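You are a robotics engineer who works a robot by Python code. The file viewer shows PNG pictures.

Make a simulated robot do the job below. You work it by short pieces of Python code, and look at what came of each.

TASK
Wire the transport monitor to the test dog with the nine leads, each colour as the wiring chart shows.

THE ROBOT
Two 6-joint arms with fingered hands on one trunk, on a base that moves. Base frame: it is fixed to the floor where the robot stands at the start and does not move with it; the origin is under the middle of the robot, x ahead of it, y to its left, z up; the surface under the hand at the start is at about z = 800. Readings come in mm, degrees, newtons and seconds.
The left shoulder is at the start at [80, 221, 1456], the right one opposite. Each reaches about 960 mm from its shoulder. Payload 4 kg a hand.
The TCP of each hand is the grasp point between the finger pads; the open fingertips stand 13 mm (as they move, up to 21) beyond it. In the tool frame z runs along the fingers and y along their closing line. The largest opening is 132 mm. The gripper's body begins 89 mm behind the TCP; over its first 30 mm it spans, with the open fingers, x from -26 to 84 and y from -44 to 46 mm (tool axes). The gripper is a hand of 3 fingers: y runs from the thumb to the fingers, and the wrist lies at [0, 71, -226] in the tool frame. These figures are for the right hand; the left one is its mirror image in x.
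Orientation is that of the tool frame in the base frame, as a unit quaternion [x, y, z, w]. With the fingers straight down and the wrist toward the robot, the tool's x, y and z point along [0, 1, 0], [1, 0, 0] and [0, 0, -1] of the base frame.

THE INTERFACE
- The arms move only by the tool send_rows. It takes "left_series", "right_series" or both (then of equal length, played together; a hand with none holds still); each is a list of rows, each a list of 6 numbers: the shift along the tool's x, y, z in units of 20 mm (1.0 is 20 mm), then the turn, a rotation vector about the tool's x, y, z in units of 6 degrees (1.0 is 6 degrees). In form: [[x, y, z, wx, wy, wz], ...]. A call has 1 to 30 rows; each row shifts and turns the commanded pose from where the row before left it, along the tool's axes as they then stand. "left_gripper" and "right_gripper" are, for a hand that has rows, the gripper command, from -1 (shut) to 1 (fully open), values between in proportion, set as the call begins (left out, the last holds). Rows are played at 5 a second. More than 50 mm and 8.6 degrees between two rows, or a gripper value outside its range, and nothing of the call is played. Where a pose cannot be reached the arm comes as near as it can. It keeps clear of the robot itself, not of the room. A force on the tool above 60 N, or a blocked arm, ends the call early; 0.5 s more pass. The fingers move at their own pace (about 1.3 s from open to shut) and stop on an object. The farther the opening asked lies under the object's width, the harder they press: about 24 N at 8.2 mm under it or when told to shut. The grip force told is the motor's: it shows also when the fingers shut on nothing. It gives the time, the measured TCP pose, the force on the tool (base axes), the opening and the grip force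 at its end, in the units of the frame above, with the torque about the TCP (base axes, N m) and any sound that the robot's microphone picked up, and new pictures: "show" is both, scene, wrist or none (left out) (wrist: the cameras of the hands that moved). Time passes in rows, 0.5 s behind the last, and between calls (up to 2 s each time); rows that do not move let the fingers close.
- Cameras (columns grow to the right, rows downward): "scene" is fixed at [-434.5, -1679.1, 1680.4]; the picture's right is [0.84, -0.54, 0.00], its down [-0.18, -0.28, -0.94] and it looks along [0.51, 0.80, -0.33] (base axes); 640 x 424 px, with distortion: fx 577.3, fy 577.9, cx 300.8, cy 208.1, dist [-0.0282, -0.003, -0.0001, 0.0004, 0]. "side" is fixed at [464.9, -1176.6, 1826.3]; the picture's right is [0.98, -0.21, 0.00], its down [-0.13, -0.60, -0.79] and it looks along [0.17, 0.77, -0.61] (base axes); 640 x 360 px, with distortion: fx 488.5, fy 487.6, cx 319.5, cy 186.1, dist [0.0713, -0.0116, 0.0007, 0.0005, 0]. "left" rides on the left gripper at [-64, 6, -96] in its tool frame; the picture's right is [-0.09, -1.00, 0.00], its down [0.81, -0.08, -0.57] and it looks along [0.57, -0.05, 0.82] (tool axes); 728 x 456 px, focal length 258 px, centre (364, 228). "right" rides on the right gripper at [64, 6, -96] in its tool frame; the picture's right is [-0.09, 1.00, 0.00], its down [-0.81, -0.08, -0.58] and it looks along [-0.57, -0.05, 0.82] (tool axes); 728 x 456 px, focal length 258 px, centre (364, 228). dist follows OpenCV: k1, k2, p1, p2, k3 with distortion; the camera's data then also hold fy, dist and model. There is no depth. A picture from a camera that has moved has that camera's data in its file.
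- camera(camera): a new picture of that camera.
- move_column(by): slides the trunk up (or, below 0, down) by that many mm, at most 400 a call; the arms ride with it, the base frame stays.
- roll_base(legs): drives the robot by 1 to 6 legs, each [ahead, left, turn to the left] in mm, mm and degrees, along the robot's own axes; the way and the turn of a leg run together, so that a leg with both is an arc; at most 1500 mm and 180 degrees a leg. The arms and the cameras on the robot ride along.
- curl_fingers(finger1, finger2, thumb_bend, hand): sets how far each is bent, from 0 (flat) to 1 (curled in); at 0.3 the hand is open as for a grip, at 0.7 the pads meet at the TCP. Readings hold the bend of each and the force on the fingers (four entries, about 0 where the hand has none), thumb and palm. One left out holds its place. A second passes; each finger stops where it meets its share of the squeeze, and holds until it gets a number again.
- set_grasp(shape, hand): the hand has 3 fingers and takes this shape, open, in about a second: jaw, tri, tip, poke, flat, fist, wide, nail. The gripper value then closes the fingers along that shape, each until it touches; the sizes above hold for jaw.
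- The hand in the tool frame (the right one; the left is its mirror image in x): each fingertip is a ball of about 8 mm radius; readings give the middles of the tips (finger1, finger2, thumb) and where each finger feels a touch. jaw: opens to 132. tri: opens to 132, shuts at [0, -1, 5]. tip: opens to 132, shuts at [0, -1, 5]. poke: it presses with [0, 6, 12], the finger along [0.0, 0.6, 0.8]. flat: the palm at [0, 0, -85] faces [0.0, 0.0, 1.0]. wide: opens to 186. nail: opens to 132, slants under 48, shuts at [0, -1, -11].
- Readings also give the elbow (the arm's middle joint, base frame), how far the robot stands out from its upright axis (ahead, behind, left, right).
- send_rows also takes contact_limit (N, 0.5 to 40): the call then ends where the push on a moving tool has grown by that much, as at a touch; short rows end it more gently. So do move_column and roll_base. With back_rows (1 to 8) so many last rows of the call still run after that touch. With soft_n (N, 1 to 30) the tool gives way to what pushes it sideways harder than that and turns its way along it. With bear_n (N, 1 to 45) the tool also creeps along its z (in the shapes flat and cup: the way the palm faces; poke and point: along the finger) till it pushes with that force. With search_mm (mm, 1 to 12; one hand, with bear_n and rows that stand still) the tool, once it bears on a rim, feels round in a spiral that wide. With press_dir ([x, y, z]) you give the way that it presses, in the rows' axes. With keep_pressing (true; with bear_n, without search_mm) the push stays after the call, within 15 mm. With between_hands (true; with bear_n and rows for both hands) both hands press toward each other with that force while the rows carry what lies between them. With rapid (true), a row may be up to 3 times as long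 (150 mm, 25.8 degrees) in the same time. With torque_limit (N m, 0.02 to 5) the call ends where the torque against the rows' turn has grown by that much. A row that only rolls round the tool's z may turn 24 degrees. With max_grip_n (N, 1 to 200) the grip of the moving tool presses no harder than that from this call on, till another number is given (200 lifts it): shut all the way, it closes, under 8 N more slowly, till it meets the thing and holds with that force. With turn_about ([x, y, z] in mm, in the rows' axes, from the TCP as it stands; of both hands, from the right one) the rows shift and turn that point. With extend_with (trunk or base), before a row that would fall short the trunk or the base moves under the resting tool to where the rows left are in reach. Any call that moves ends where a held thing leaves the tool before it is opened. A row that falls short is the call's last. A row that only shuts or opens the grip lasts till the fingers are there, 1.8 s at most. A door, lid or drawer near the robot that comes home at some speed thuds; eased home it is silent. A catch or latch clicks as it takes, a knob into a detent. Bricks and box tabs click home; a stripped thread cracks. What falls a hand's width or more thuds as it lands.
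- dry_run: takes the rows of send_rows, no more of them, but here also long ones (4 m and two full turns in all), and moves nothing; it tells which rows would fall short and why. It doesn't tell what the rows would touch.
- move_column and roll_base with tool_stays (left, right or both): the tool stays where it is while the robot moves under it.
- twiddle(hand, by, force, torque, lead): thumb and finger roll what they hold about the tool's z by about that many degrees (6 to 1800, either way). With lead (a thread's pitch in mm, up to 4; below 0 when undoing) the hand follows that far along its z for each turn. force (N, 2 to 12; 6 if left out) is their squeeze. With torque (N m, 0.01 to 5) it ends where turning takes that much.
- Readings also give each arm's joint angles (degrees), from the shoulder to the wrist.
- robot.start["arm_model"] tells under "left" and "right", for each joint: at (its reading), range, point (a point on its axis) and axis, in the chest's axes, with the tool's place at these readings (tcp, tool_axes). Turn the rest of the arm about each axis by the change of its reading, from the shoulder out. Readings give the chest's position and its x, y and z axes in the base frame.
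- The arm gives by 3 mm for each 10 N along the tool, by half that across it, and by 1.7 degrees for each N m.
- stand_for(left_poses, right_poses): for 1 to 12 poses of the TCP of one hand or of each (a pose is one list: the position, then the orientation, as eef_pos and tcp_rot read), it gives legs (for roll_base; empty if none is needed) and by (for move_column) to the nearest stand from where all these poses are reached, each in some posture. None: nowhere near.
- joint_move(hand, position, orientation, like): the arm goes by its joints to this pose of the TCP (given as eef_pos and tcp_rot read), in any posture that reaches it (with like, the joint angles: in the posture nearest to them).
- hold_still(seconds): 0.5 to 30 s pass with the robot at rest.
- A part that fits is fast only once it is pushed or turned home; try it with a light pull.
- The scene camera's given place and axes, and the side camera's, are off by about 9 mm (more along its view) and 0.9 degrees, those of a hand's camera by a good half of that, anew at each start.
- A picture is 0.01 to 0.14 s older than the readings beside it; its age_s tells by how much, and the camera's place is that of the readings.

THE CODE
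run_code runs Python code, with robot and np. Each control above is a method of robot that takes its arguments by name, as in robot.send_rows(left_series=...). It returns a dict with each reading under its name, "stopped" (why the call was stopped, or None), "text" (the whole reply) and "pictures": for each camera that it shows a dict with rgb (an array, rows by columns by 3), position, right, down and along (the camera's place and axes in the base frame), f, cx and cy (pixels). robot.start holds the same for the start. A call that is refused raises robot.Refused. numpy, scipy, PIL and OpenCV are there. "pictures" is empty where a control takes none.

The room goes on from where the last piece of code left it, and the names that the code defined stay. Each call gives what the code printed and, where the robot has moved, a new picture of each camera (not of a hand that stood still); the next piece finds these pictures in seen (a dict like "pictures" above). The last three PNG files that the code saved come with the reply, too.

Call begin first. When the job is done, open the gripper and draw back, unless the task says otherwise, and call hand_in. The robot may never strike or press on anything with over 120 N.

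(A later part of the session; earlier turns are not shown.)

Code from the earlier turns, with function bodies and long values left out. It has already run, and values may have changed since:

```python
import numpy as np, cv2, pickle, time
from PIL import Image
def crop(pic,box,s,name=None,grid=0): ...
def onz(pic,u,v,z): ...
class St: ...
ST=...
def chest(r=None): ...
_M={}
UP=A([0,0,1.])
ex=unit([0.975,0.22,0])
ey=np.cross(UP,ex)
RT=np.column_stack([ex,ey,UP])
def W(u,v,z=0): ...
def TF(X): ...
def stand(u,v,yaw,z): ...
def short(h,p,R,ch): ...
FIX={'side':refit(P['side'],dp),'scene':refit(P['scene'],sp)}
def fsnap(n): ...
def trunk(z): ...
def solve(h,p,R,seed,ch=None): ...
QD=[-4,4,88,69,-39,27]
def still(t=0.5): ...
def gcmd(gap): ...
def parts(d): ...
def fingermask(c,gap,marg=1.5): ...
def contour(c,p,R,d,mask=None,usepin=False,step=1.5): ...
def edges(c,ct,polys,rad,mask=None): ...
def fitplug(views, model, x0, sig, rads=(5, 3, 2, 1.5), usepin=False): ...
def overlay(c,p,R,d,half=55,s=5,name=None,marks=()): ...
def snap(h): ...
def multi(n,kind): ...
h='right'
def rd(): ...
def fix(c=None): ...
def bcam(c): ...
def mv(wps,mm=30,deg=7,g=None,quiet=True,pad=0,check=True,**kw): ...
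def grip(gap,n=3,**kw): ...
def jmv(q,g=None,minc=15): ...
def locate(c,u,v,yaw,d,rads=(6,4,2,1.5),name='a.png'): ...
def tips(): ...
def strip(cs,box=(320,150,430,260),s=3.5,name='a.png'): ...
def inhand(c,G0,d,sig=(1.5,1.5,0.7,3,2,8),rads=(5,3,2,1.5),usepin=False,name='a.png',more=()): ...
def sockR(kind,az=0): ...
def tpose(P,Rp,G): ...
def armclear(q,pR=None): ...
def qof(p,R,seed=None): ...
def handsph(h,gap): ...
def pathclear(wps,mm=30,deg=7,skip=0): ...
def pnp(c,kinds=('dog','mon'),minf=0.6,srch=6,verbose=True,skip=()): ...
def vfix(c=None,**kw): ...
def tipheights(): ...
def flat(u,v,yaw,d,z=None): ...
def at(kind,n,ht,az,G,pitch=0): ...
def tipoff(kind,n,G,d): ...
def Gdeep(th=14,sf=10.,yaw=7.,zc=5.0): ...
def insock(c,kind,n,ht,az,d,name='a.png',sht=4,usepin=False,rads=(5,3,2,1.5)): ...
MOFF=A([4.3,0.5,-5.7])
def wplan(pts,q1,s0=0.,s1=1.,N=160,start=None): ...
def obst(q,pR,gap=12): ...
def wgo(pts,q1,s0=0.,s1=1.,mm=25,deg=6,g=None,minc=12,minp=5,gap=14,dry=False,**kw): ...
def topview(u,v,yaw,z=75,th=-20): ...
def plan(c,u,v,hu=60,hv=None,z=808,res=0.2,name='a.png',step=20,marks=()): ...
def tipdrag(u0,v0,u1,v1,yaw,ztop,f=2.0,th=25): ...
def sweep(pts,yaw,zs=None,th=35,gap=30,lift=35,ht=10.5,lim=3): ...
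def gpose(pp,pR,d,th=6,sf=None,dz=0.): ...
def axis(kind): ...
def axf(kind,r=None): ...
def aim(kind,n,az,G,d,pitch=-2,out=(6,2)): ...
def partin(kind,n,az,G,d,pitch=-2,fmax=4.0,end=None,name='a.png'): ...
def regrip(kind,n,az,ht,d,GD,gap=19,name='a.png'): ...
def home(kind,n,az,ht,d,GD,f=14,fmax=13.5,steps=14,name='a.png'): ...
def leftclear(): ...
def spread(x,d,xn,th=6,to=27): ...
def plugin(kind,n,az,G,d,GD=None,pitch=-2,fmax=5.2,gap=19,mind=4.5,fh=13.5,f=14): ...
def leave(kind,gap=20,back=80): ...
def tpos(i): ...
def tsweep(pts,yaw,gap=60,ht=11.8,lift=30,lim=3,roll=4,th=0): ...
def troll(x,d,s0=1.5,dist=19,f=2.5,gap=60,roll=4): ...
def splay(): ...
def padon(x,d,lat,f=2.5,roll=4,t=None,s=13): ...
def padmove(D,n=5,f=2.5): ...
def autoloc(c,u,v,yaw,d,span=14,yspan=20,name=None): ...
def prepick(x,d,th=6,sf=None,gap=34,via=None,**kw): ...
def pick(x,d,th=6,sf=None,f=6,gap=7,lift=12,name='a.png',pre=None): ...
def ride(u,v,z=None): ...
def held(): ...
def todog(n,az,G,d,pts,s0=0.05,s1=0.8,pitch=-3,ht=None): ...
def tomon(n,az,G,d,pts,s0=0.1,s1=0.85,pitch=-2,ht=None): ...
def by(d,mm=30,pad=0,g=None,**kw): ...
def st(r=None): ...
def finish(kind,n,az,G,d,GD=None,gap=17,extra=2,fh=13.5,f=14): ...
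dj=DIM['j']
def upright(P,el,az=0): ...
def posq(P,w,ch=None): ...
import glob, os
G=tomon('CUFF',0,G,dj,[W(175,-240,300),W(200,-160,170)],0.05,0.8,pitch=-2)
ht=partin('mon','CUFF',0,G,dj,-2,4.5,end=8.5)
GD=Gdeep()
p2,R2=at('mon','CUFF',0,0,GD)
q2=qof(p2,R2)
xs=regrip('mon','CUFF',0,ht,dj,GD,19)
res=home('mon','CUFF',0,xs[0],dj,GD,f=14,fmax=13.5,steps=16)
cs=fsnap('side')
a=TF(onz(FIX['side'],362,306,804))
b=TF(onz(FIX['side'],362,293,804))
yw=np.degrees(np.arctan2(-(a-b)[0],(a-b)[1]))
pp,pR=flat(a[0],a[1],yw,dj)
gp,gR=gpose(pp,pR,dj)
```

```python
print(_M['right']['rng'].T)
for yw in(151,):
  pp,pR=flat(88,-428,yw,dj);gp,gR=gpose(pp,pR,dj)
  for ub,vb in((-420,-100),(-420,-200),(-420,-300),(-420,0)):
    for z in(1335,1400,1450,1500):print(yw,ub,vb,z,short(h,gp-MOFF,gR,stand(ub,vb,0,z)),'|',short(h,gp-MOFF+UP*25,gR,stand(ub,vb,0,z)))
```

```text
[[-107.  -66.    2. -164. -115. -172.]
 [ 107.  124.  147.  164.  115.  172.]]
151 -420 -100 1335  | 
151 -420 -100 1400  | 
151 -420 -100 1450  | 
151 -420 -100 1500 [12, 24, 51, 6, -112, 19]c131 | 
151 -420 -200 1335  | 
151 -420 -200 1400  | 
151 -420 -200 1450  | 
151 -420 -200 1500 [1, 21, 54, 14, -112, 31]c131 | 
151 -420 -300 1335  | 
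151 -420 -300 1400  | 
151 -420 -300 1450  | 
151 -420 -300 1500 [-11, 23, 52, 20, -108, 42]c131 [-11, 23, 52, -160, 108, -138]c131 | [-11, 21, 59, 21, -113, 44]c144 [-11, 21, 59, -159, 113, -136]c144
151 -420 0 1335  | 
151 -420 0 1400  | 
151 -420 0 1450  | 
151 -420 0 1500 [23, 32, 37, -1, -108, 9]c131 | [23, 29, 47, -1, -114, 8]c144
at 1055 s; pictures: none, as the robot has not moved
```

```python
for yw in(151,170,130):
  pp,pR=flat(88,-428,yw,dj);gp,gR=gpose(pp,pR,dj)
  for ub,vb in((-437,-100),(-437,-200),(-437,-300)):
    for z in(1520,1545,1570):print(yw,ub,vb,z,short(h,gp-MOFF-UP*5,gR,stand(ub,vb,0,z))[:36],'|',short(h,gp-MOFF+UP*45,gR,stand(ub,vb,0,z))[:36])
```

```text
151 -437 -100 1520 [12, 32, 32, 6, -102, 19]c128 | 
151 -437 -100 1545  | [12, 28, 44, 6, -110, 19]c154
151 -437 -100 1570  | [12, 32, 32, 6, -102, 19]c154
151 -437 -200 1520 [1, 28, 39, 13, -103, 29]c128 | [1, 23, 56, 14, -115, 32]c154
151 -437 -200 1545 [1, 36, 20, 13, -92, 27]c128 | [1, 25, 48, 13, -110, 31]c154
151 -437 -200 1570  | [1, 28, 39, 13, -103, 29]c154
151 -437 -300 1520 [-10, 31, 34, 19, -98, 39]c128 [-10, | [-10, 25, 53, 20, -111, 43]c154 [-10
151 -437 -300 1545  | [-10, 27, 45, 20, -105, 41]c154 [-10
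151 -437 -300 1570  | [-10, 31, 34, 19, -98, 39]c154 [-10,
170 -437 -100 1520 [9, 29, 37, -4, -105, 3]c132 | 
170 -437 -100 1545 [9, 38, 15, -4, -92, 4]c132 | [9, 26, 48, -5, -111, 3]c158
170 -437 -100 1570  | [9, 29, 37, -4, -105, 3]c158
170 -437 -200 1520 [-2, 27, 41, 3, -106, 14]c132 | 
170 -437 -200 1545 [-2, 33, 26, 3, -97, 13]c132 | [-2, 24, 50, 3, -113, 14]c158
170 -437 -200 1570  | [-2, 27, 41, 3, -106, 14]c158
170 -437 -300 1520 [-13, 31, 34, 10, -102, 24]c132 | 
170 -437 -300 1545  | [-13, 27, 45, 10, -109, 25]c158
170 -437 -300 1570  | [-13, 31, 34, 10, -102, 24]c158
130 -437 -100 1520 [15, 33, 31, 17, -98, 35]c132 [15, 3 | [15, 26, 51, 18, -112, 39]c157 [15, 
130 -437 -100 1545  | [15, 28, 43, 17, -106, 37]c157 [15, 
130 -437 -100 1570  | [15, 33, 31, 17, -98, 35]c157 [15, 3
130 -437 -200 1520 [4, 27, 40, 23, -99, 46]c132 [4, 27, | [4, 23, 57, 24, -110, 51]c157 [4, 23
130 -437 -200 1545 [4, 34, 24, 23, -89, 42]c132 [4, 34, | [4, 24, 50, 24, -105, 48]c157 [4, 24
130 -437 -200 1570  | [4, 27, 40, 23, -99, 46]c157 [4, 27,
130 -437 -300 1520 [-7, 28, 38, 28, -93, 55]c132 [-7, 2 | [-7, 23, 56, 29, -104, 61]c157 [-7, 
130 -437 -300 1545 [-7, 36, 20, 28, -84, 49]c132 [-7, 3 | [-7, 25, 48, 29, -99, 58]c157 [-7, 2
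130 -437 -300 1570  | [-7, 28, 38, 28, -93, 55]c157 [-7, 2
at 1055 s; pictures: none, as the robot has not moved
```

```python
mv((ST.B[0]-ex*30,None),pad=1)
ride(-437,-300,1520);st()
x=(88,-428,151);pp,pR=flat(*x,dj);gp,gR=gpose(pp,pR,dj)
q1=qof(gp+UP*35,gR,[-10,25,53,20,-111,43]);print(q1)
wgo([W(130,-400,160)],q1,0.0,0.8,g=gcmd(34),gap=34);st()
x,im=prepick(x,dj,name='a.png',span=20,yspan=30)
```

```text
base [-435.95 -301.95    0.08]  
t1062 uvz [ 192.  -322.8  311.8] F [ 0.9 -1.7 -0.3] gap 19.7 ff [0.0, 0.0, 0.0, 0.0, 0.1] q [ -29.   31.   85.  -48. -113.  -84.]  
[ -10.35   26.35   49.55   20.37 -108.56   42.63]
wgo clearance (55.8, 'table', 'hand20') (252.7, 'plugN', 'hand34') min|j5| 109 elbow z 1155
t1068 uvz [  93.9 -417.1   49.9] F [-0.1  0.2 -0.1] gap 33.6 ff [0.0, 0.0, 0.0, 0.0, 0.0] q [ -10.   26.   50.   20. -109.   42.]  
match [   0.46   87.5  -423.    151.  ]
plug [  86.3  -426.21  152.94] fit 0.31
at 1069 s; pictures: scene, right, left, side, a.png
```

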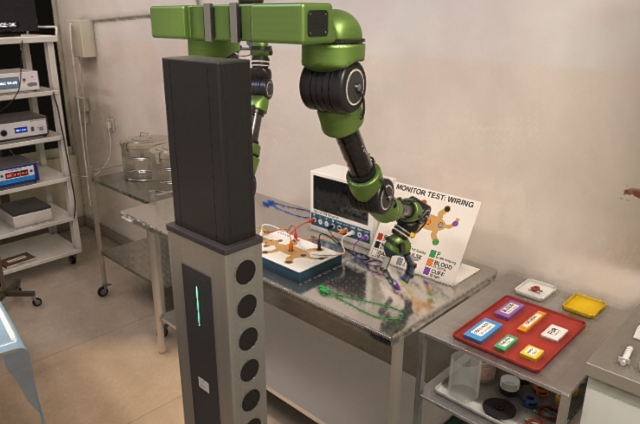

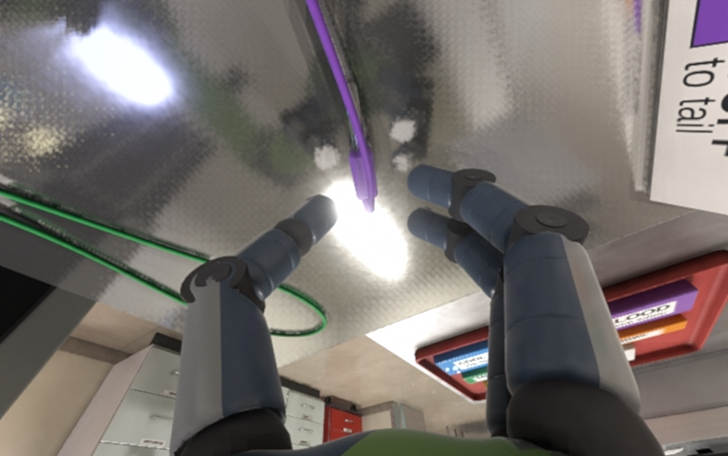

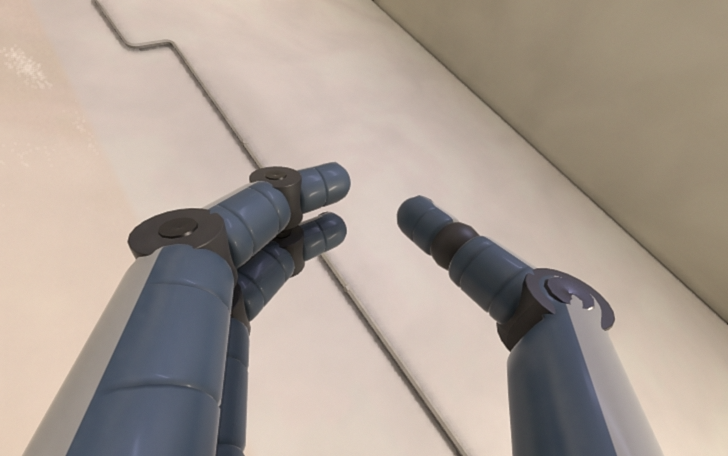

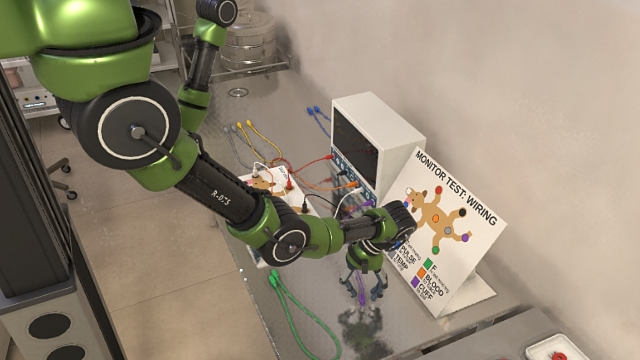

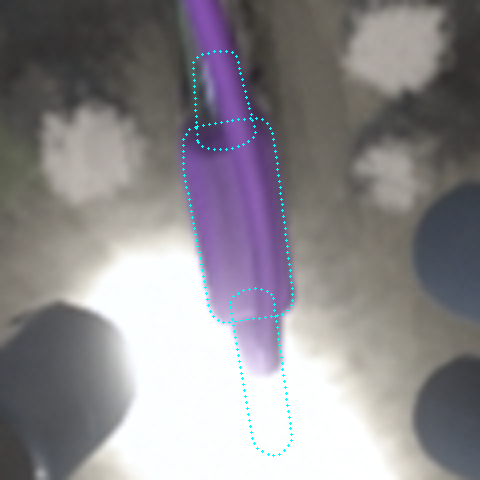

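```python
x=(98.1,-403.1,-27);pp,pR=flat(*x,dj);gp,gR=gpose(pp,pR,dj)
for ub,vb in((-437,-300),(-500,-200),(-500,-100),(-560,-100),(-560,0)):
    for z in(1335,1400):print(ub,vb,z,short(h,gp-MOFF,gR,stand(ub,vb,0,z)))
print(short(h,gp-MOFF+UP*150,gR,chest()))
```

```text
-437 -300 1335 [-16, 3, 107, -22, -79, -136]c103 [-16, 3, 107, 158, 79, 44]c103
-437 -300 1400 [-16, 2, 98, -23, -69, -132]c146 [-16, 2, 98, 157, 69, 48]c146
-500 -200 1335 [-1, 10, 98, -13, -73, -150]c111
-500 -200 1400 [-1, 9, 89, -14, -62, -147]c151
-500 -100 1335 [12, 12, 96, -5, -70, -162]c112
-500 -100 1400 [12, 10, 87, -6, -60, -161]c151
-560 -100 1335 [10, 21, 83, -6, -67, -160]c128
-560 -100 1400 [10, 20, 73, -7, -56, -159]c151
-560 0 1335 [21, 25, 77, 1, -64, -172]c135
-560 0 1400 [21, 25, 66, 1, -53, -172]c151
[-16, 3, 102, -22, -73, -134]c273 [-16, 3, 102, 158, 73, 46]c273
at 1069 s; pictures: none, as the robot has not moved
```

```python
q1=qof(gp+UP*260,gR,[-16,3,102,-22,-73,-134]);print(q1)
by(UP*12)
wgo([W(95,-410,200)],q1,0.08,1.0,gap=34);st()
ride(-500,-200,1350);st()
q1=qof(gp+UP*50,gR,[-1,10,98,-13,-73,-150])
wgo([],q1,gap=34);c=fix();plan(c,95,-405,50,name='b.png')
x,im=prepick(x,dj,name='a.png',span=10,yspan=20)
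```

```text
[ -16.39    7.6   115.03  -21.38  -90.25 -140.52]
wgo clearance (49.6, 'table', 'hand20') (253.9, 'plugN', 'hand34') min|j5| 90 elbow z 1145
t1078 uvz [  92.9 -414.8  274.5] F [-0.4 -0.   0.7] gap 33.6 ff [0.0, 0.1, 0.0, 0.0, 0.0] q [ -16.    8.  115.  -21.  -90. -141.]  
base [-500.24 -201.13    0.18]  
t1083 uvz [  27.5 -312.8  106.3] F [-0.9  0.3  0.3] gap 33.6 ff [0.0, 0.0, 0.0, 0.1, 0.0] q [ -16.    8.  115.  -21.  -90. -141.]  
wgo clearance (53.2, 'table', 'hand20') (217.4, 'plugN', 'hand13') min|j5| 78 elbow z 985
match [   0.69  101.1  -399.1   -26.  ]
plug [ 100.53 -400.37  -26.52] fit 0.25
at 1086 s; pictures: scene, right, left, side, b.png, a.png
```

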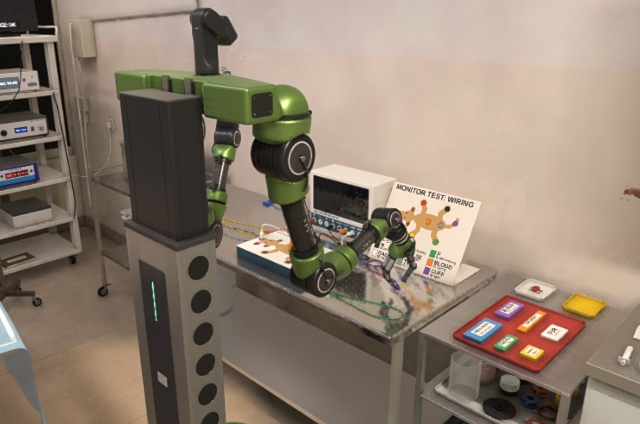

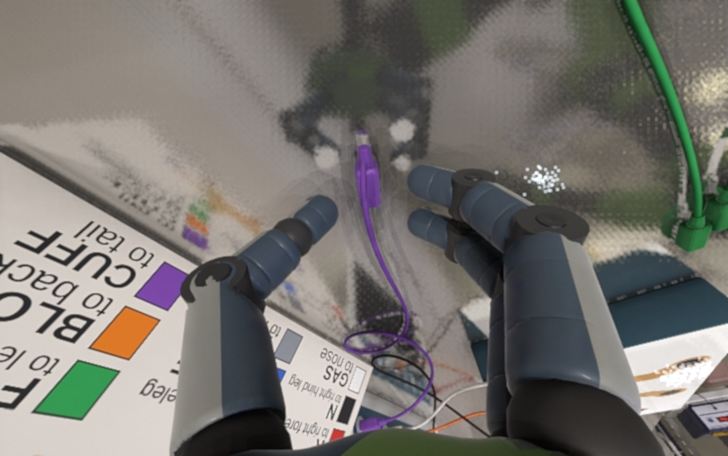

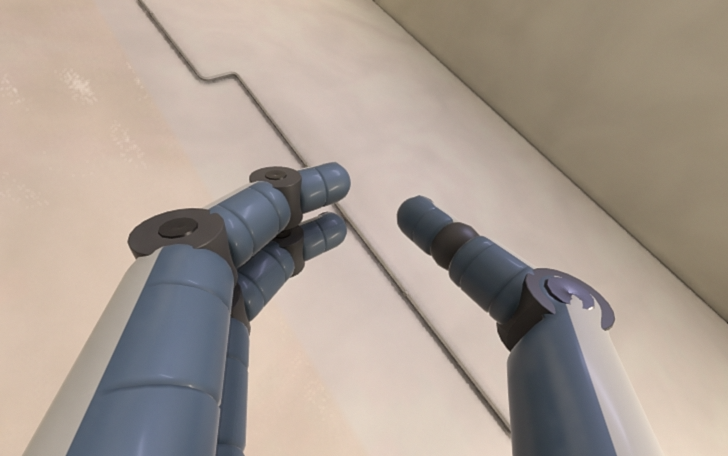

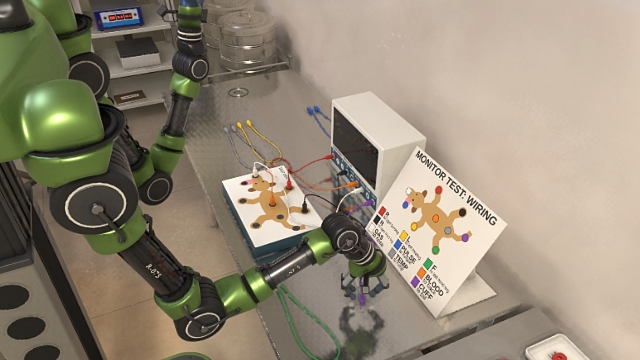

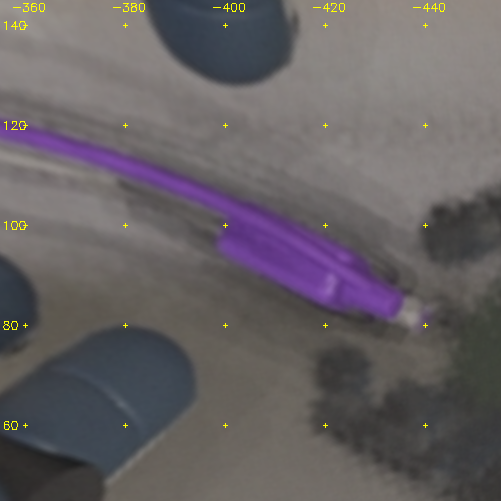

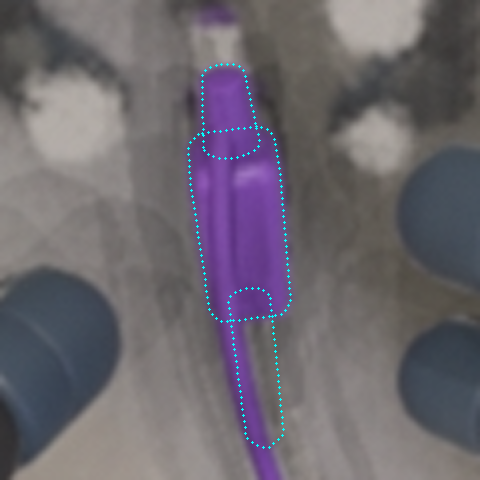

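```python
G=pick(x,dj,pre=im,name='b.png');os.remove('a.png')
```

```text
t1090 uvz [  93.4 -412.2   13.6] F [-0.9 -0.2  0.9] gap 18.3 ff [0.0, 0.1, 0.0, 0.0, 0.5] q [  -2.   11.   95.  -14.  -69. -149.] STOP:touch 
touch -0.2 over plan
[0.0, 0.0, 0.0, 0.0, 1.5, 0.0] [None, None, [5.3, -19.1, 15.7]]
in hand dx [ 0.18 -0.78  0.08 -0.05 -0.01  0.57] fit 0.28 front [-12.57  -0.78  10.87] axis [-0.99  0.01  0.1 ]
t1094 uvz [  93.8 -411.2   24.8] F [0.1 0.1 0.2] gap 10.5 ff [2.8, 3.0, 0.0, 0.1, 5.6] q [  -1.   11.   96.  -13.  -71. -149.]  
   tips [[12.4, 12.0, 4.5], [-12.2, 12.9, 5.5], [0.0, -12.6, 3.9]] touch [[10.4, 5.3, 5.0], [-12.0, 5.9, 4.8], [0.4, -6.1, 3.8]] gf 6.0
in hand dx [ 0.15  0.3   0.17 -1.1  -0.28 -0.48] fit 0.30 front [-12.75   0.29  10.64] axis [-0.99  0.    0.1 ]
at 1094 s; pictures: scene, right, side, b.png
```

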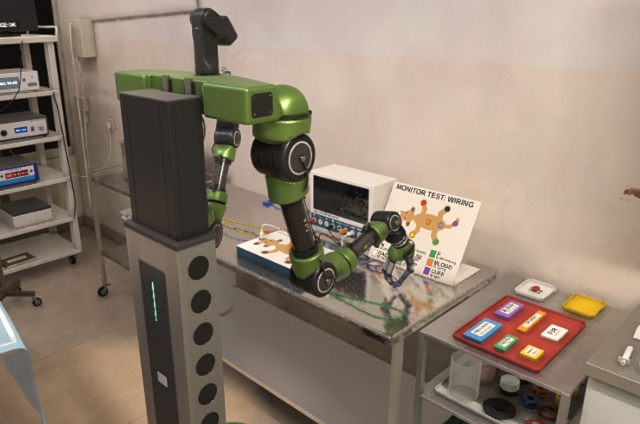

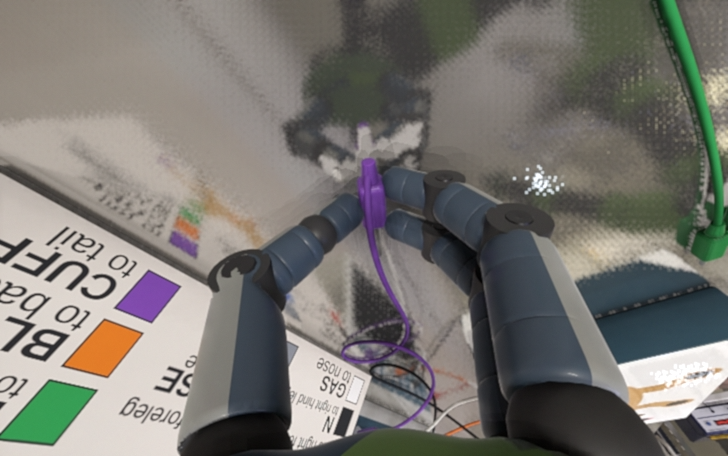

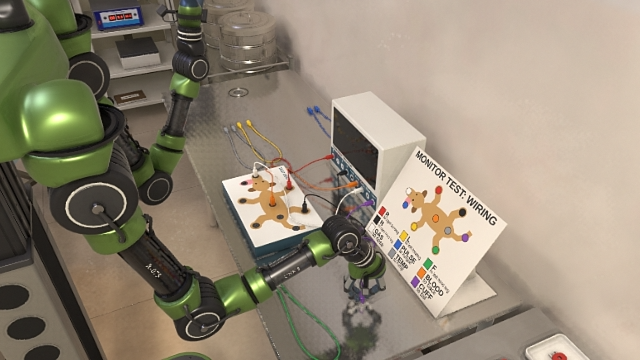

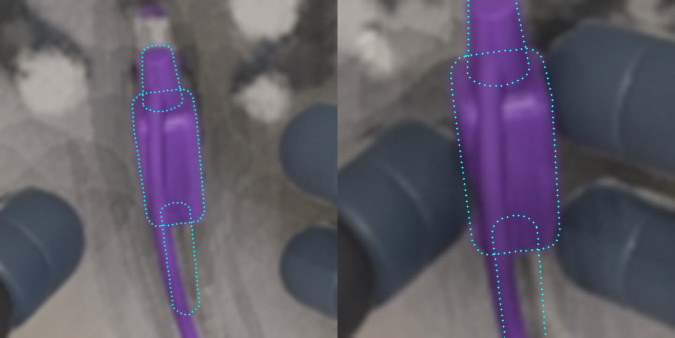

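```python
cs=[]
for k in range(3):
    by(UP*45+ey*10,mm=10,pad=2);cs.append(snap(h))
held();st();strip(cs,(300,130,440,300),2.5);os.remove('b.png')
```

```text
t1099 uvz [  94.  -381.3  158.5] F [-0.2 -0.1  0.1] gap 10.4 ff [2.8, 2.8, 0.1, 0.0, 5.5] q [  -5.   19.  109.  -15.  -92. -151.]
at 1099 s; pictures: scene, right, side, a.png
```

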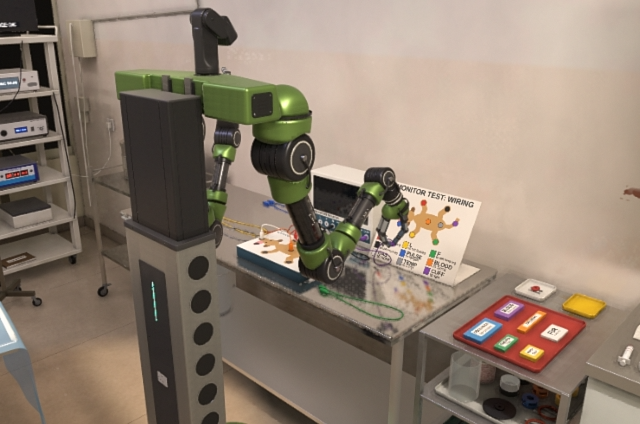

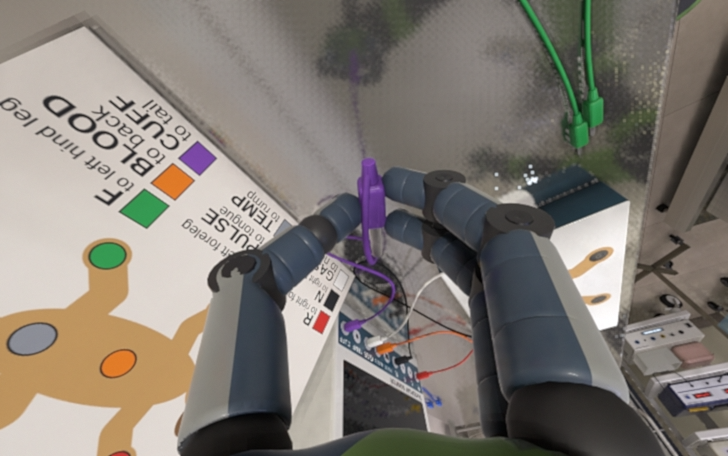

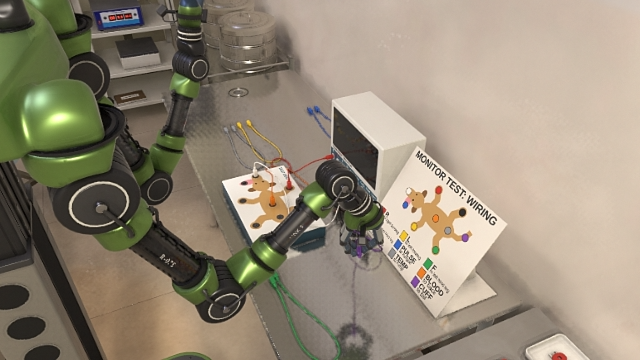

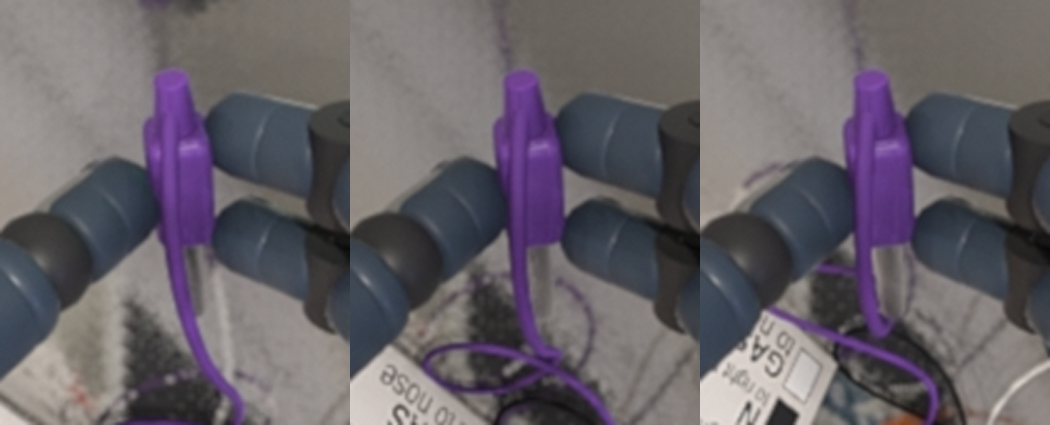

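```python
for yw in(-110,-130,-150):
  pp,pR=flat(90,-420,yw,dj);gp,gR=gpose(pp,pR,dj)
  for ub,vb in((-500,-200),(-500,-80),(-560,0)):
    for z in(1350,1400,1450):print(yw,ub,vb,z,short(h,gp-MOFF-UP*5,gR,stand(ub,vb,0,z))[:36],'|',short(h,gp-MOFF+UP*45,gR,stand(ub,vb,0,z))[:36])
```

```text
-110 -500 -200 1350 [-8, 18, 84, -39, -112, -72]c128 [-8 | 
-110 -500 -200 1400 [-8, 18, 76, -37, -106, -66]c146 [-8 | [-8, 18, 84, -39, -112, -72]c178 [-8
-110 -500 -200 1450 [-8, 19, 66, -36, -98, -61]c146 [-8, | [-8, 18, 76, -37, -106, -66]c196 [-8
-110 -500 -80 1350 [6, 18, 84, -39, -104, -83]c127 [6,  | [6, 19, 91, -41, -110, -88]c147 [6, 
-110 -500 -80 1400 [6, 18, 76, -38, -97, -78]c146 [6, 1 | [6, 18, 84, -39, -104, -83]c177 [6, 
-110 -500 -80 1450 [6, 19, 66, -38, -90, -72]c146 [6, 1 | [6, 18, 76, -38, -97, -78]c196 [6, 1
-110 -560 0 1350 [13, 30, 65, -38, -94, -84]c146 [13, | [13, 31, 72, -39, -100, -89]c173 [13
-110 -560 0 1400 [13, 31, 55, -38, -87, -79]c146 [13, | [13, 30, 65, -38, -94, -84]c196 [13,
-110 -560 0 1450 [13, 35, 40, -39, -78, -72]c146 [13, | [13, 31, 55, -38, -87, -79]c196 [13,
-130 -500 -200 1350  | 
-130 -500 -200 1400 [-8, 22, 69, -31, -115, -48]c146 [-8 | 
-130 -500 -200 1450 [-8, 24, 58, -30, -107, -43]c146 [-8 | [-8, 22, 69, -31, -115, -48]c196 [-8
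-130 -500 -80 1350 [6, 22, 78, -37, -115, -65]c135 [6,  | 
-130 -500 -80 1400 [6, 22, 70, -35, -108, -60]c146 [6,  | [6, 22, 78, -37, -115, -65]c185 [6, 
-130 -500 -80 1450 [6, 23, 59, -34, -100, -54]c146 [6,  | [6, 22, 70, -35, -108, -60]c196 [6, 
-130 -560 0 1350 [13, 35, 57, -37, -104, -66]c146 [13 | [13, 35, 65, -38, -110, -71]c183 [13
-130 -560 0 1400 [13, 37, 45, -36, -96, -60]c146 [13, | [13, 35, 57, -37, -104, -66]c196 [13
-130 -560 0 1450 [13, 46, 20, -36, -82, -50]c146 [13, | [13, 37, 45, -36, -96, -60]c196 [13,
-150 -500 -200 1350  | 
-150 -500 -200 1400  | 
-150 -500 -200 1450 [-6, 29, 51, -20, -112, -23]c146 [-6 | 
-150 -500 -80 1350  | 
-150 -500 -80 1400  | 
-150 -500 -80 1450 [6, 29, 51, -27, -107, -36]c146 [6,  | 
-150 -560 0 1350 [13, 41, 46, -31, -111, -46]c146 [13 | 
-150 -560 0 1400 [13, 46, 29, -29, -100, -39]c146 [13 | [13, 41, 46, -31, -111, -46]c183 [13
-150 -560 0 1450  | [13, 46, 29, -29, -100, -39]c183 [13
at 1099 s; pictures: none, as the robot has not moved
```

```python
def putdown(x,d,G,seed,pts=(),s0=0.,s1=0.9,gap=34,up=40):
    pp,pR=flat(*x,d);p,R=tpose(pp,pR,G)
    q1=qof(p+UP*35,R,seed);print(q1.round(0))
    wgo(list(pts),q1,s0,s1,mm=15,deg=4);held();fix()
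    mv((p+UP*6,R),mm=8,pad=1)
    r=mv((p-UP*4,R),mm=1.5,contact_limit=1.6);print('touch',(ST.B[0]-p)[2].round(1))
    if r['stopped']:by(UP*0.6)
    ca=snap(h);grip(gap,6,max_grip_n=200);by(UP*up,mm=10,pad=3);return ca
ride(-500,-80,1440);held();st()
ca=putdown((150,-420,-130),dj,G,[6,22,70,-35,-108,-60],[W(120,-390,150)])
c=fix();Image.fromarray(np.hstack([crop(ca,(300,100,440,300),2.5),crop(c,(300,100,440,300),2.5)])).save('a.png')
```

```text
base [-501.41  -76.82    0.18]  
t1102 uvz [  94.3 -262.   245.9] F [-0.3  0.3  0.8] gap 10.4 ff [2.9, 2.8, 0.0, 0.0, 5.5] q [  -5.   18.  110.  -15.  -92. -151.]  
[   5.   35.   49.  -33. -101.  -55.]
wgo clearance (55.3, 'table', 'hand20') (193.0, 'plugN', 'hand10') min|j5| 92 elbow z 1096
t1114 uvz [ 140.8 -411.3   13.5] F [0.2 0.7 1.5] gap 10.6 ff [2.7, 3.2, 0.1, 0.0, 5.5] q [  6.  37.  38. -33. -94. -50.] STOP:touch 
touch 1.3
at 1118 s; pictures: scene, right, left, side, a.png
```

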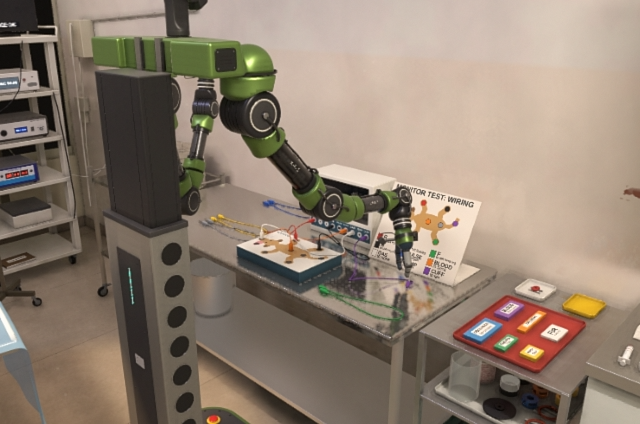

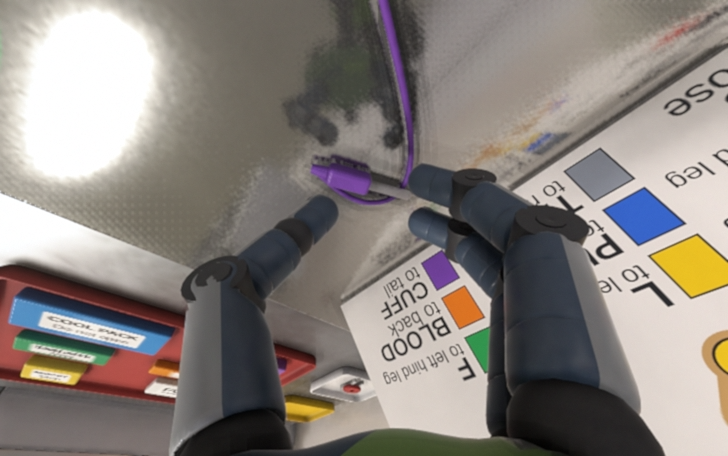

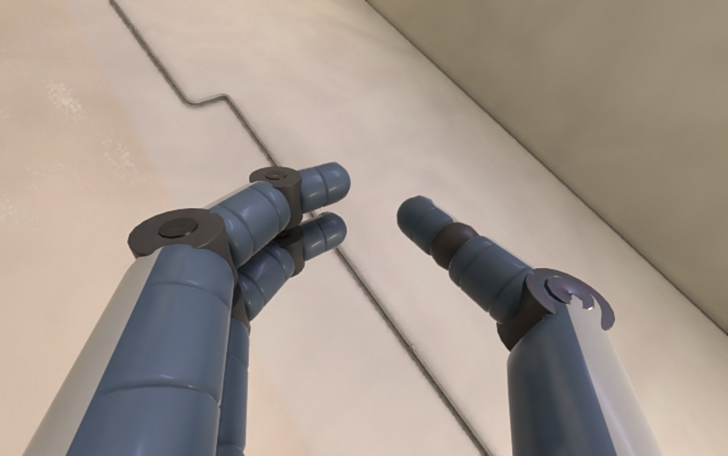

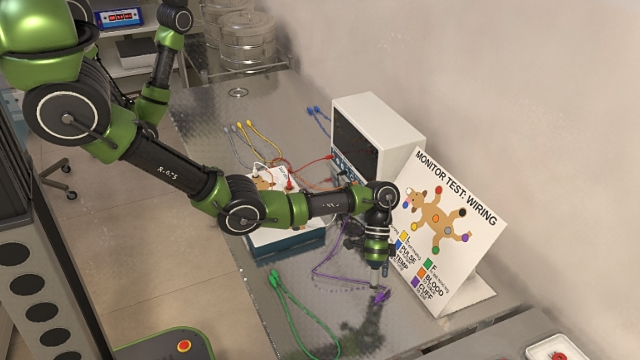

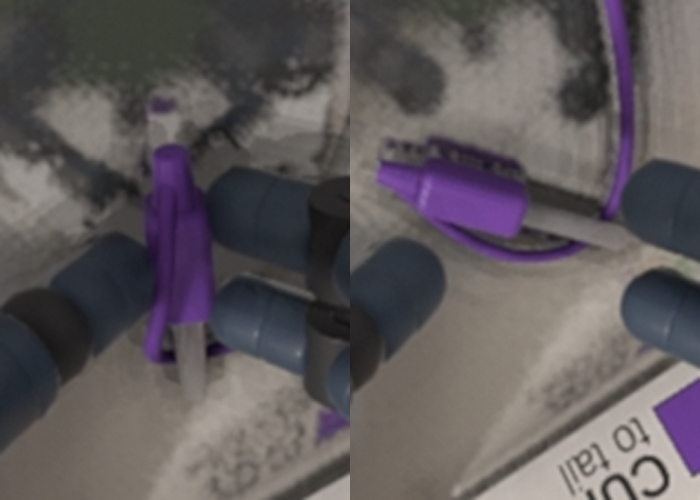

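```python
x,im=autoloc(c,150,-392,-58,dj,span=22,yspan=24,name=None)
pp,pR=flat(*x,dj);gp,gR=gpose(pp,pR,dj)
q1=qof(gp+UP*40,gR,[5,25,60,-25,-70,-115]);print(q1.round(0));wgo([],q1,gap=34)
x,im=prepick(x,dj,name='a.png',span=8,yspan=12);plan(fix(),x[0]-10,x[1],60,name='b.png')
```

```text
match [   0.43  148.5  -414.    -52.  ]
plug [ 151.29 -420.58  -64.39] fit 0.30
[   9.   21.   72.  -30.  -68. -118.]
wgo clearance (36.4, 'table', 'hand20') (258.8, 'plugN', 'hand35') min|j5| 68 elbow z 1106
match [   0.67  152.29 -420.08  -64.39]
plug [ 151.92 -420.62  -65.54] fit 0.31
at 1121 s; pictures: scene, right, side, a.png, b.png
```

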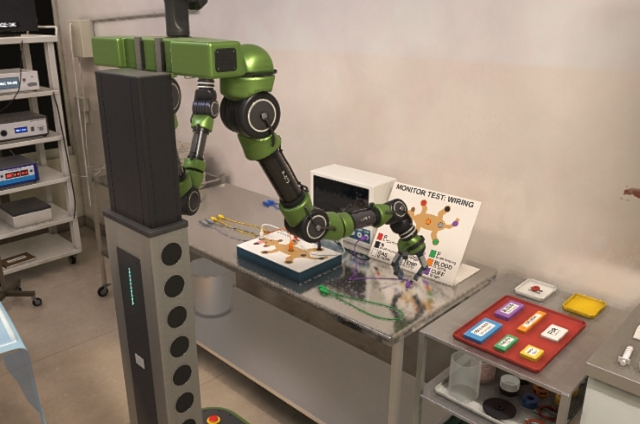

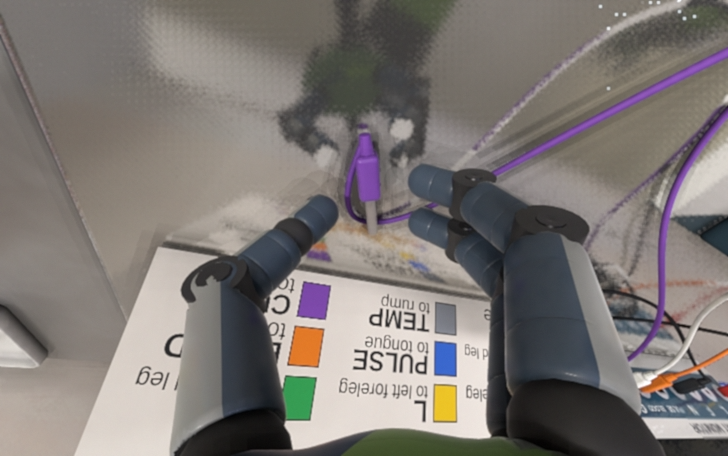

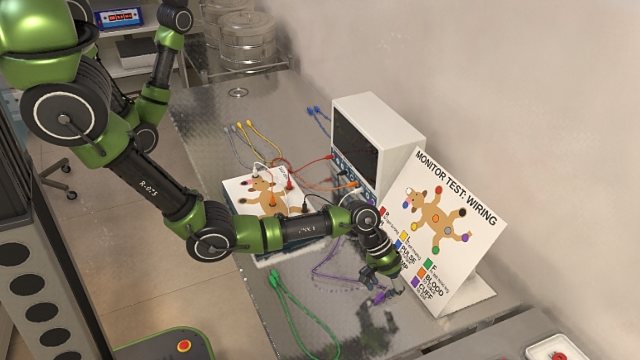

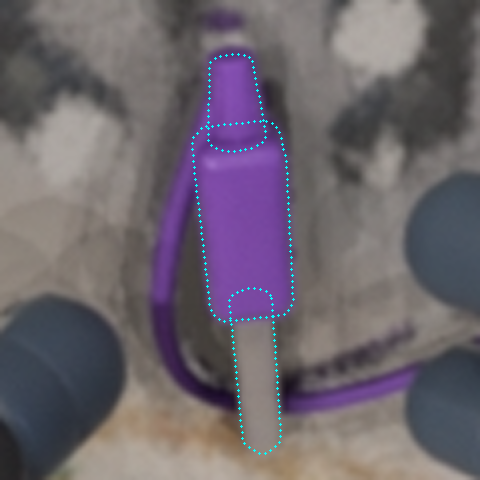

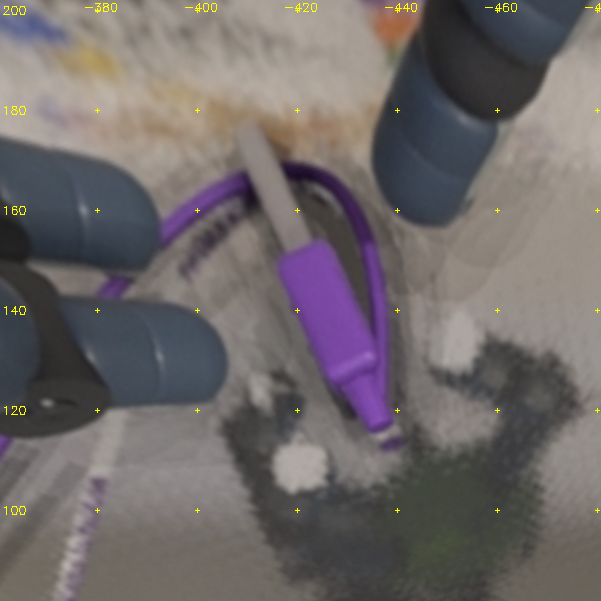

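```python
G=pick(x,dj,pre=im,name='b.png')
cs=[]
for k in range(3):
    by(UP*45-ex*15,mm=10,pad=2);cs.append(snap(h))
held();st();strip(cs,(300,130,440,300),2.5)
```

```text
t1125 uvz [ 138.1 -425.8   13.7] F [0.1 0.1 0.7] gap 18.2 ff [0.0, 0.0, 0.0, 0.1, 0.2] q [   9.   22.   63.  -32.  -62. -112.] STOP:touch 
touch -0.7 over plan
[1.1, 0.1, 0.0, 0.1, 0.5, 0.1] [[15.7, 15.4, 15.1], None, [4.7, -19.6, 15.9]]
in hand dx [ 1.38  1.15  0.09 -0.01 -0.04  0.55] fit 0.31 front [-13.76   1.15  11.04] axis [-0.99  0.01  0.1 ]
in hand dx [ 0.57  1.78  0.05 -0.07 -0.03  2.41] fit 0.31 front [-12.93   2.36  11.04] axis [-0.99  0.04  0.11]
t1131 uvz [ 140.9 -426.1   25.1] F [ 0.2  0.1 -0.6] gap 8.6 ff [3.3, 3.3, 0.0, 0.1, 6.6] q [   9.   22.   65.  -32.  -64. -113.]  
   tips [[12.5, 12.1, 5.0], [-12.0, 11.9, 5.8], [0.1, -12.4, 4.6]] touch [[12.1, 5.6, 5.0], [-12.9, 5.6, 5.5], [0.4, -6.0, 4.1]] gf 6.2
in hand dx [ 0.06  0.41  0.1  -1.47 -0.28 -2.72] fit 0.34 front [-13.     0.12  10.84] axis [-0.99 -0.01  0.1 ]
t1136 uvz [  94.5 -423.7  159.7] F [-0.3 -0.3 -0.1] gap 8.6 ff [3.3, 3.3, 0.1, 0.0, 6.6] q [  10.   16.   97.  -28.  -86. -127.]
at 1136 s; pictures: scene, right, side, b.png, a.png
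```

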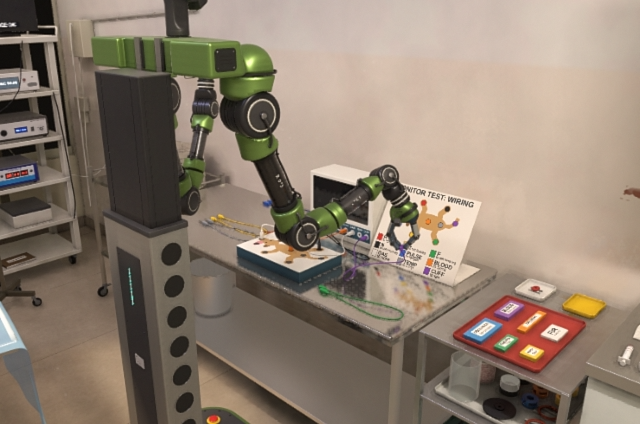

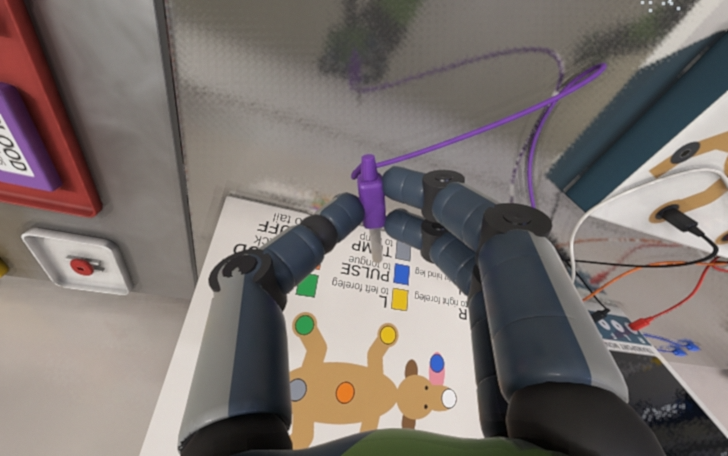

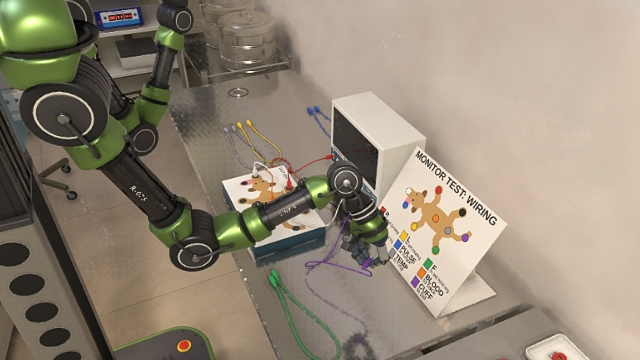

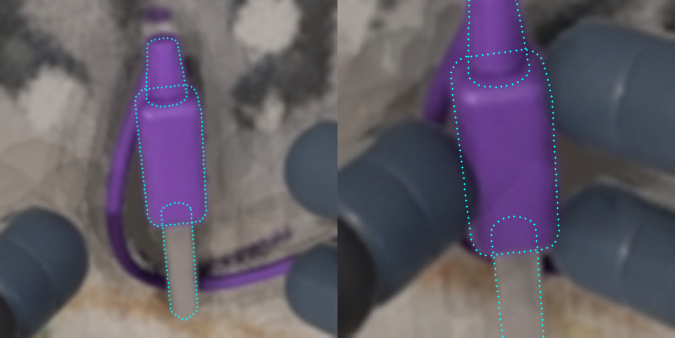

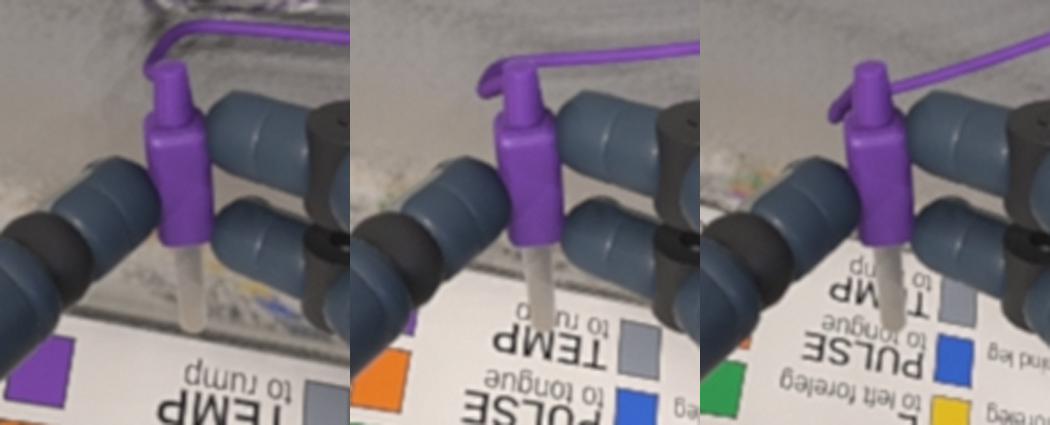

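```python
by(UP*90+ex*30,mm=15,pad=1)
ride(-562,-20,1340);held();st()
az=20
p,R=at('dog','CUFF',58,az,G,-3);q1=qof(p,R,QD);print(q1.round(0))
out=wgo([W(70,-300,190),p+UP*50],q1,0.05,0.8,dry=True)
for p,R,q in out[::16]:print(TF(p).round(0),((R@G[1][:,0])@RT).round(2),((R@G[1][:,2])@RT).round(2),q.round(0))
os.remove('a.png');os.remove('b.png')
```

```text
base [-561.43  -20.73   -0.02]  
t1142 uvz [  64.7 -367.8  151.1] F [-0.2 -0.3  0.1] gap 8.6 ff [3.4, 3.3, 0.1, 0.0, 6.6] q [   9.   26.   99.  -28.  -96. -132.]  
[  3. -11. 106.  79. -61.  15.]
wgo clearance (79.1, 'dog', 'hand10') (59.5, 'plugN', 'hand20') min|j5| 61 elbow z 963
[  65. -366.  152.] [0.91 0.41 0.01] [-0.02  0.03  1.  ] [   9.   26.   99.  -28.  -96. -132.]
[  67. -340.  167.] [0.91 0.32 0.27] [-0.24 -0.12  0.96] [  10.   20.  108.  -20.  -93. -121.]
[  69. -313.  182.] [0.84 0.03 0.54] [-0.5  -0.36  0.79] [  15.   14.  115.   -6.  -89. -101.]
[  66. -285.  188.] [ 0.75 -0.33  0.57] [-0.65 -0.54  0.54] [ 18.   7. 117.   9. -84. -82.]
[  58. -256.  183.] [ 0.67 -0.66  0.35] [-0.75 -0.61  0.27] [ 18.   1. 116.  23. -79. -62.]
[  50. -227.  179.] [ 0.57 -0.82 -0.05] [-0.82 -0.57  0.04] [ 17.  -4. 115.  37. -75. -43.]
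[  42. -198.  175.] [ 0.45 -0.74 -0.51] [-0.88 -0.47 -0.09] [ 13.  -8. 113.  52. -70. -23.]
[  34. -169.  170.] [ 0.27 -0.43 -0.86] [-0.92 -0.37 -0.11] [  9. -10. 112.  66. -65.  -4.]
[  26. -140.  166.] [ 0.04 -0.02 -1.  ] [-0.95 -0.32 -0.03] [  4. -12. 112.  79. -61.  15.]
[  23. -131.  143.] [ 0.   -0.02 -1.  ] [-0.94 -0.34  0.  ] [  3. -12. 109.  79. -61.  15.]
at 1142 s; pictures: scene, right, left, side
```

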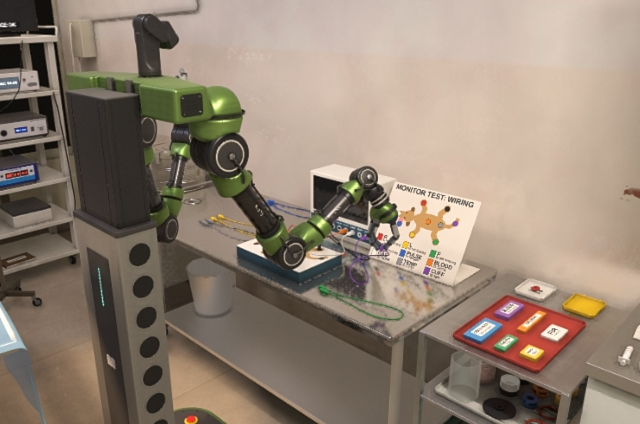

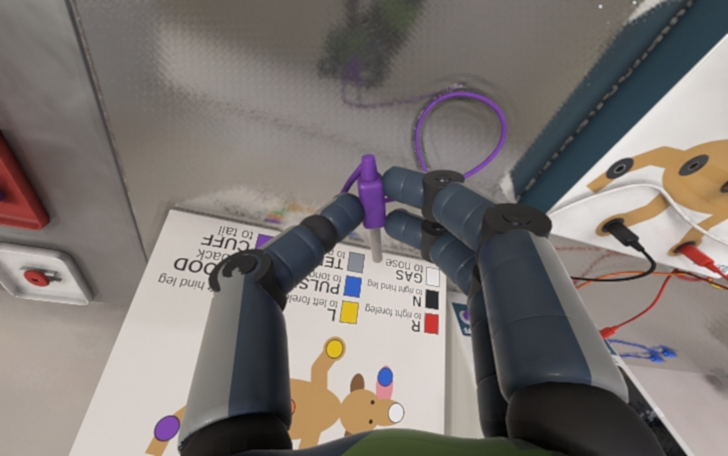

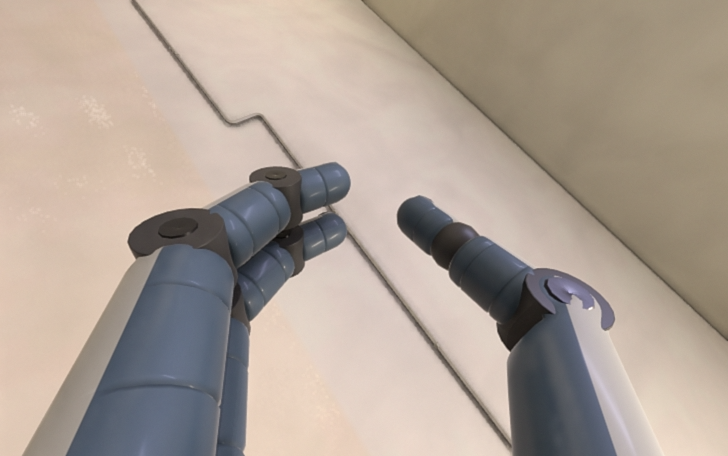

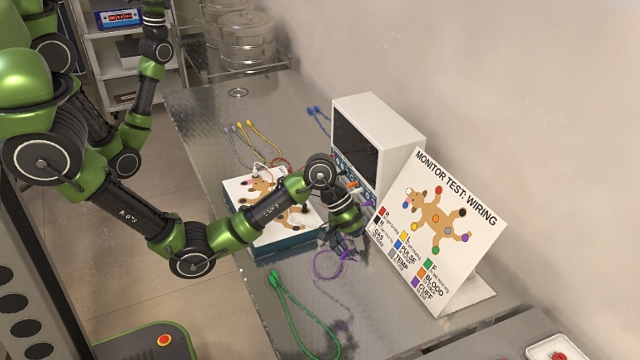

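```python
G=todog('CUFF',az,G,dj,[W(70,-290,190)],0.03,0.7,-3)
cs=fsnap('side');crop(cs,(220,140,420,320),4,name='b.png');tips()
```

```text
at depth [  4. -11.  97.  84. -60.   5.] {'tips': (1, 'dog'), 'fing': (2, 'dog'), 'body': (11, 'dog'), 'wrist': (34, 'dog'), 'fore': (51, 'table'), 'elbow': (211, 'table'), 'upper': (325, 'table')} (62.8, 'plugN', 'hand20')
wgo clearance (79.0, 'dog', 'hand10') (59.5, 'plugN', 'hand20') min|j5| 61 elbow z 963
t1161 uvz [  22.4 -129.4  114.1] F [ 0.2  0.  -0.4] gap 8.6 ff [3.3, 3.4, 0.0, 0.0, 6.6] q [  4. -11. 105.  80. -62.  14.]  
pnp ['dL', 'dPULSE', 'dGAS', 'dCUFF', 'mR', 'mL', 'mF', 'mN', 'mPULSE', 'mBLOOD', 'mGAS', 'mTEMP', 'mCUFF'] shift [ 0.2 -0.5 -0.5] [-0.08 -0.11  0.02] maxres 0.25
in hand dx [-0.59 -0.15 -0.02  2.79 -0.66 -0.9 ] fit 0.32 front [-12.43  -0.3   10.57] axis [-1.   -0.02  0.09]
   tips [[12.5, 12.1, 5.0], [-12.6, 13.2, 5.1], [0.1, -12.4, 4.6]] touch [[10.7, 5.7, 5.4], [-11.8, 5.9, 4.5], [-0.4, -5.7, 3.9]] gf 5.8
at 1161 s; pictures: scene, right, side, a.png, b.png
```

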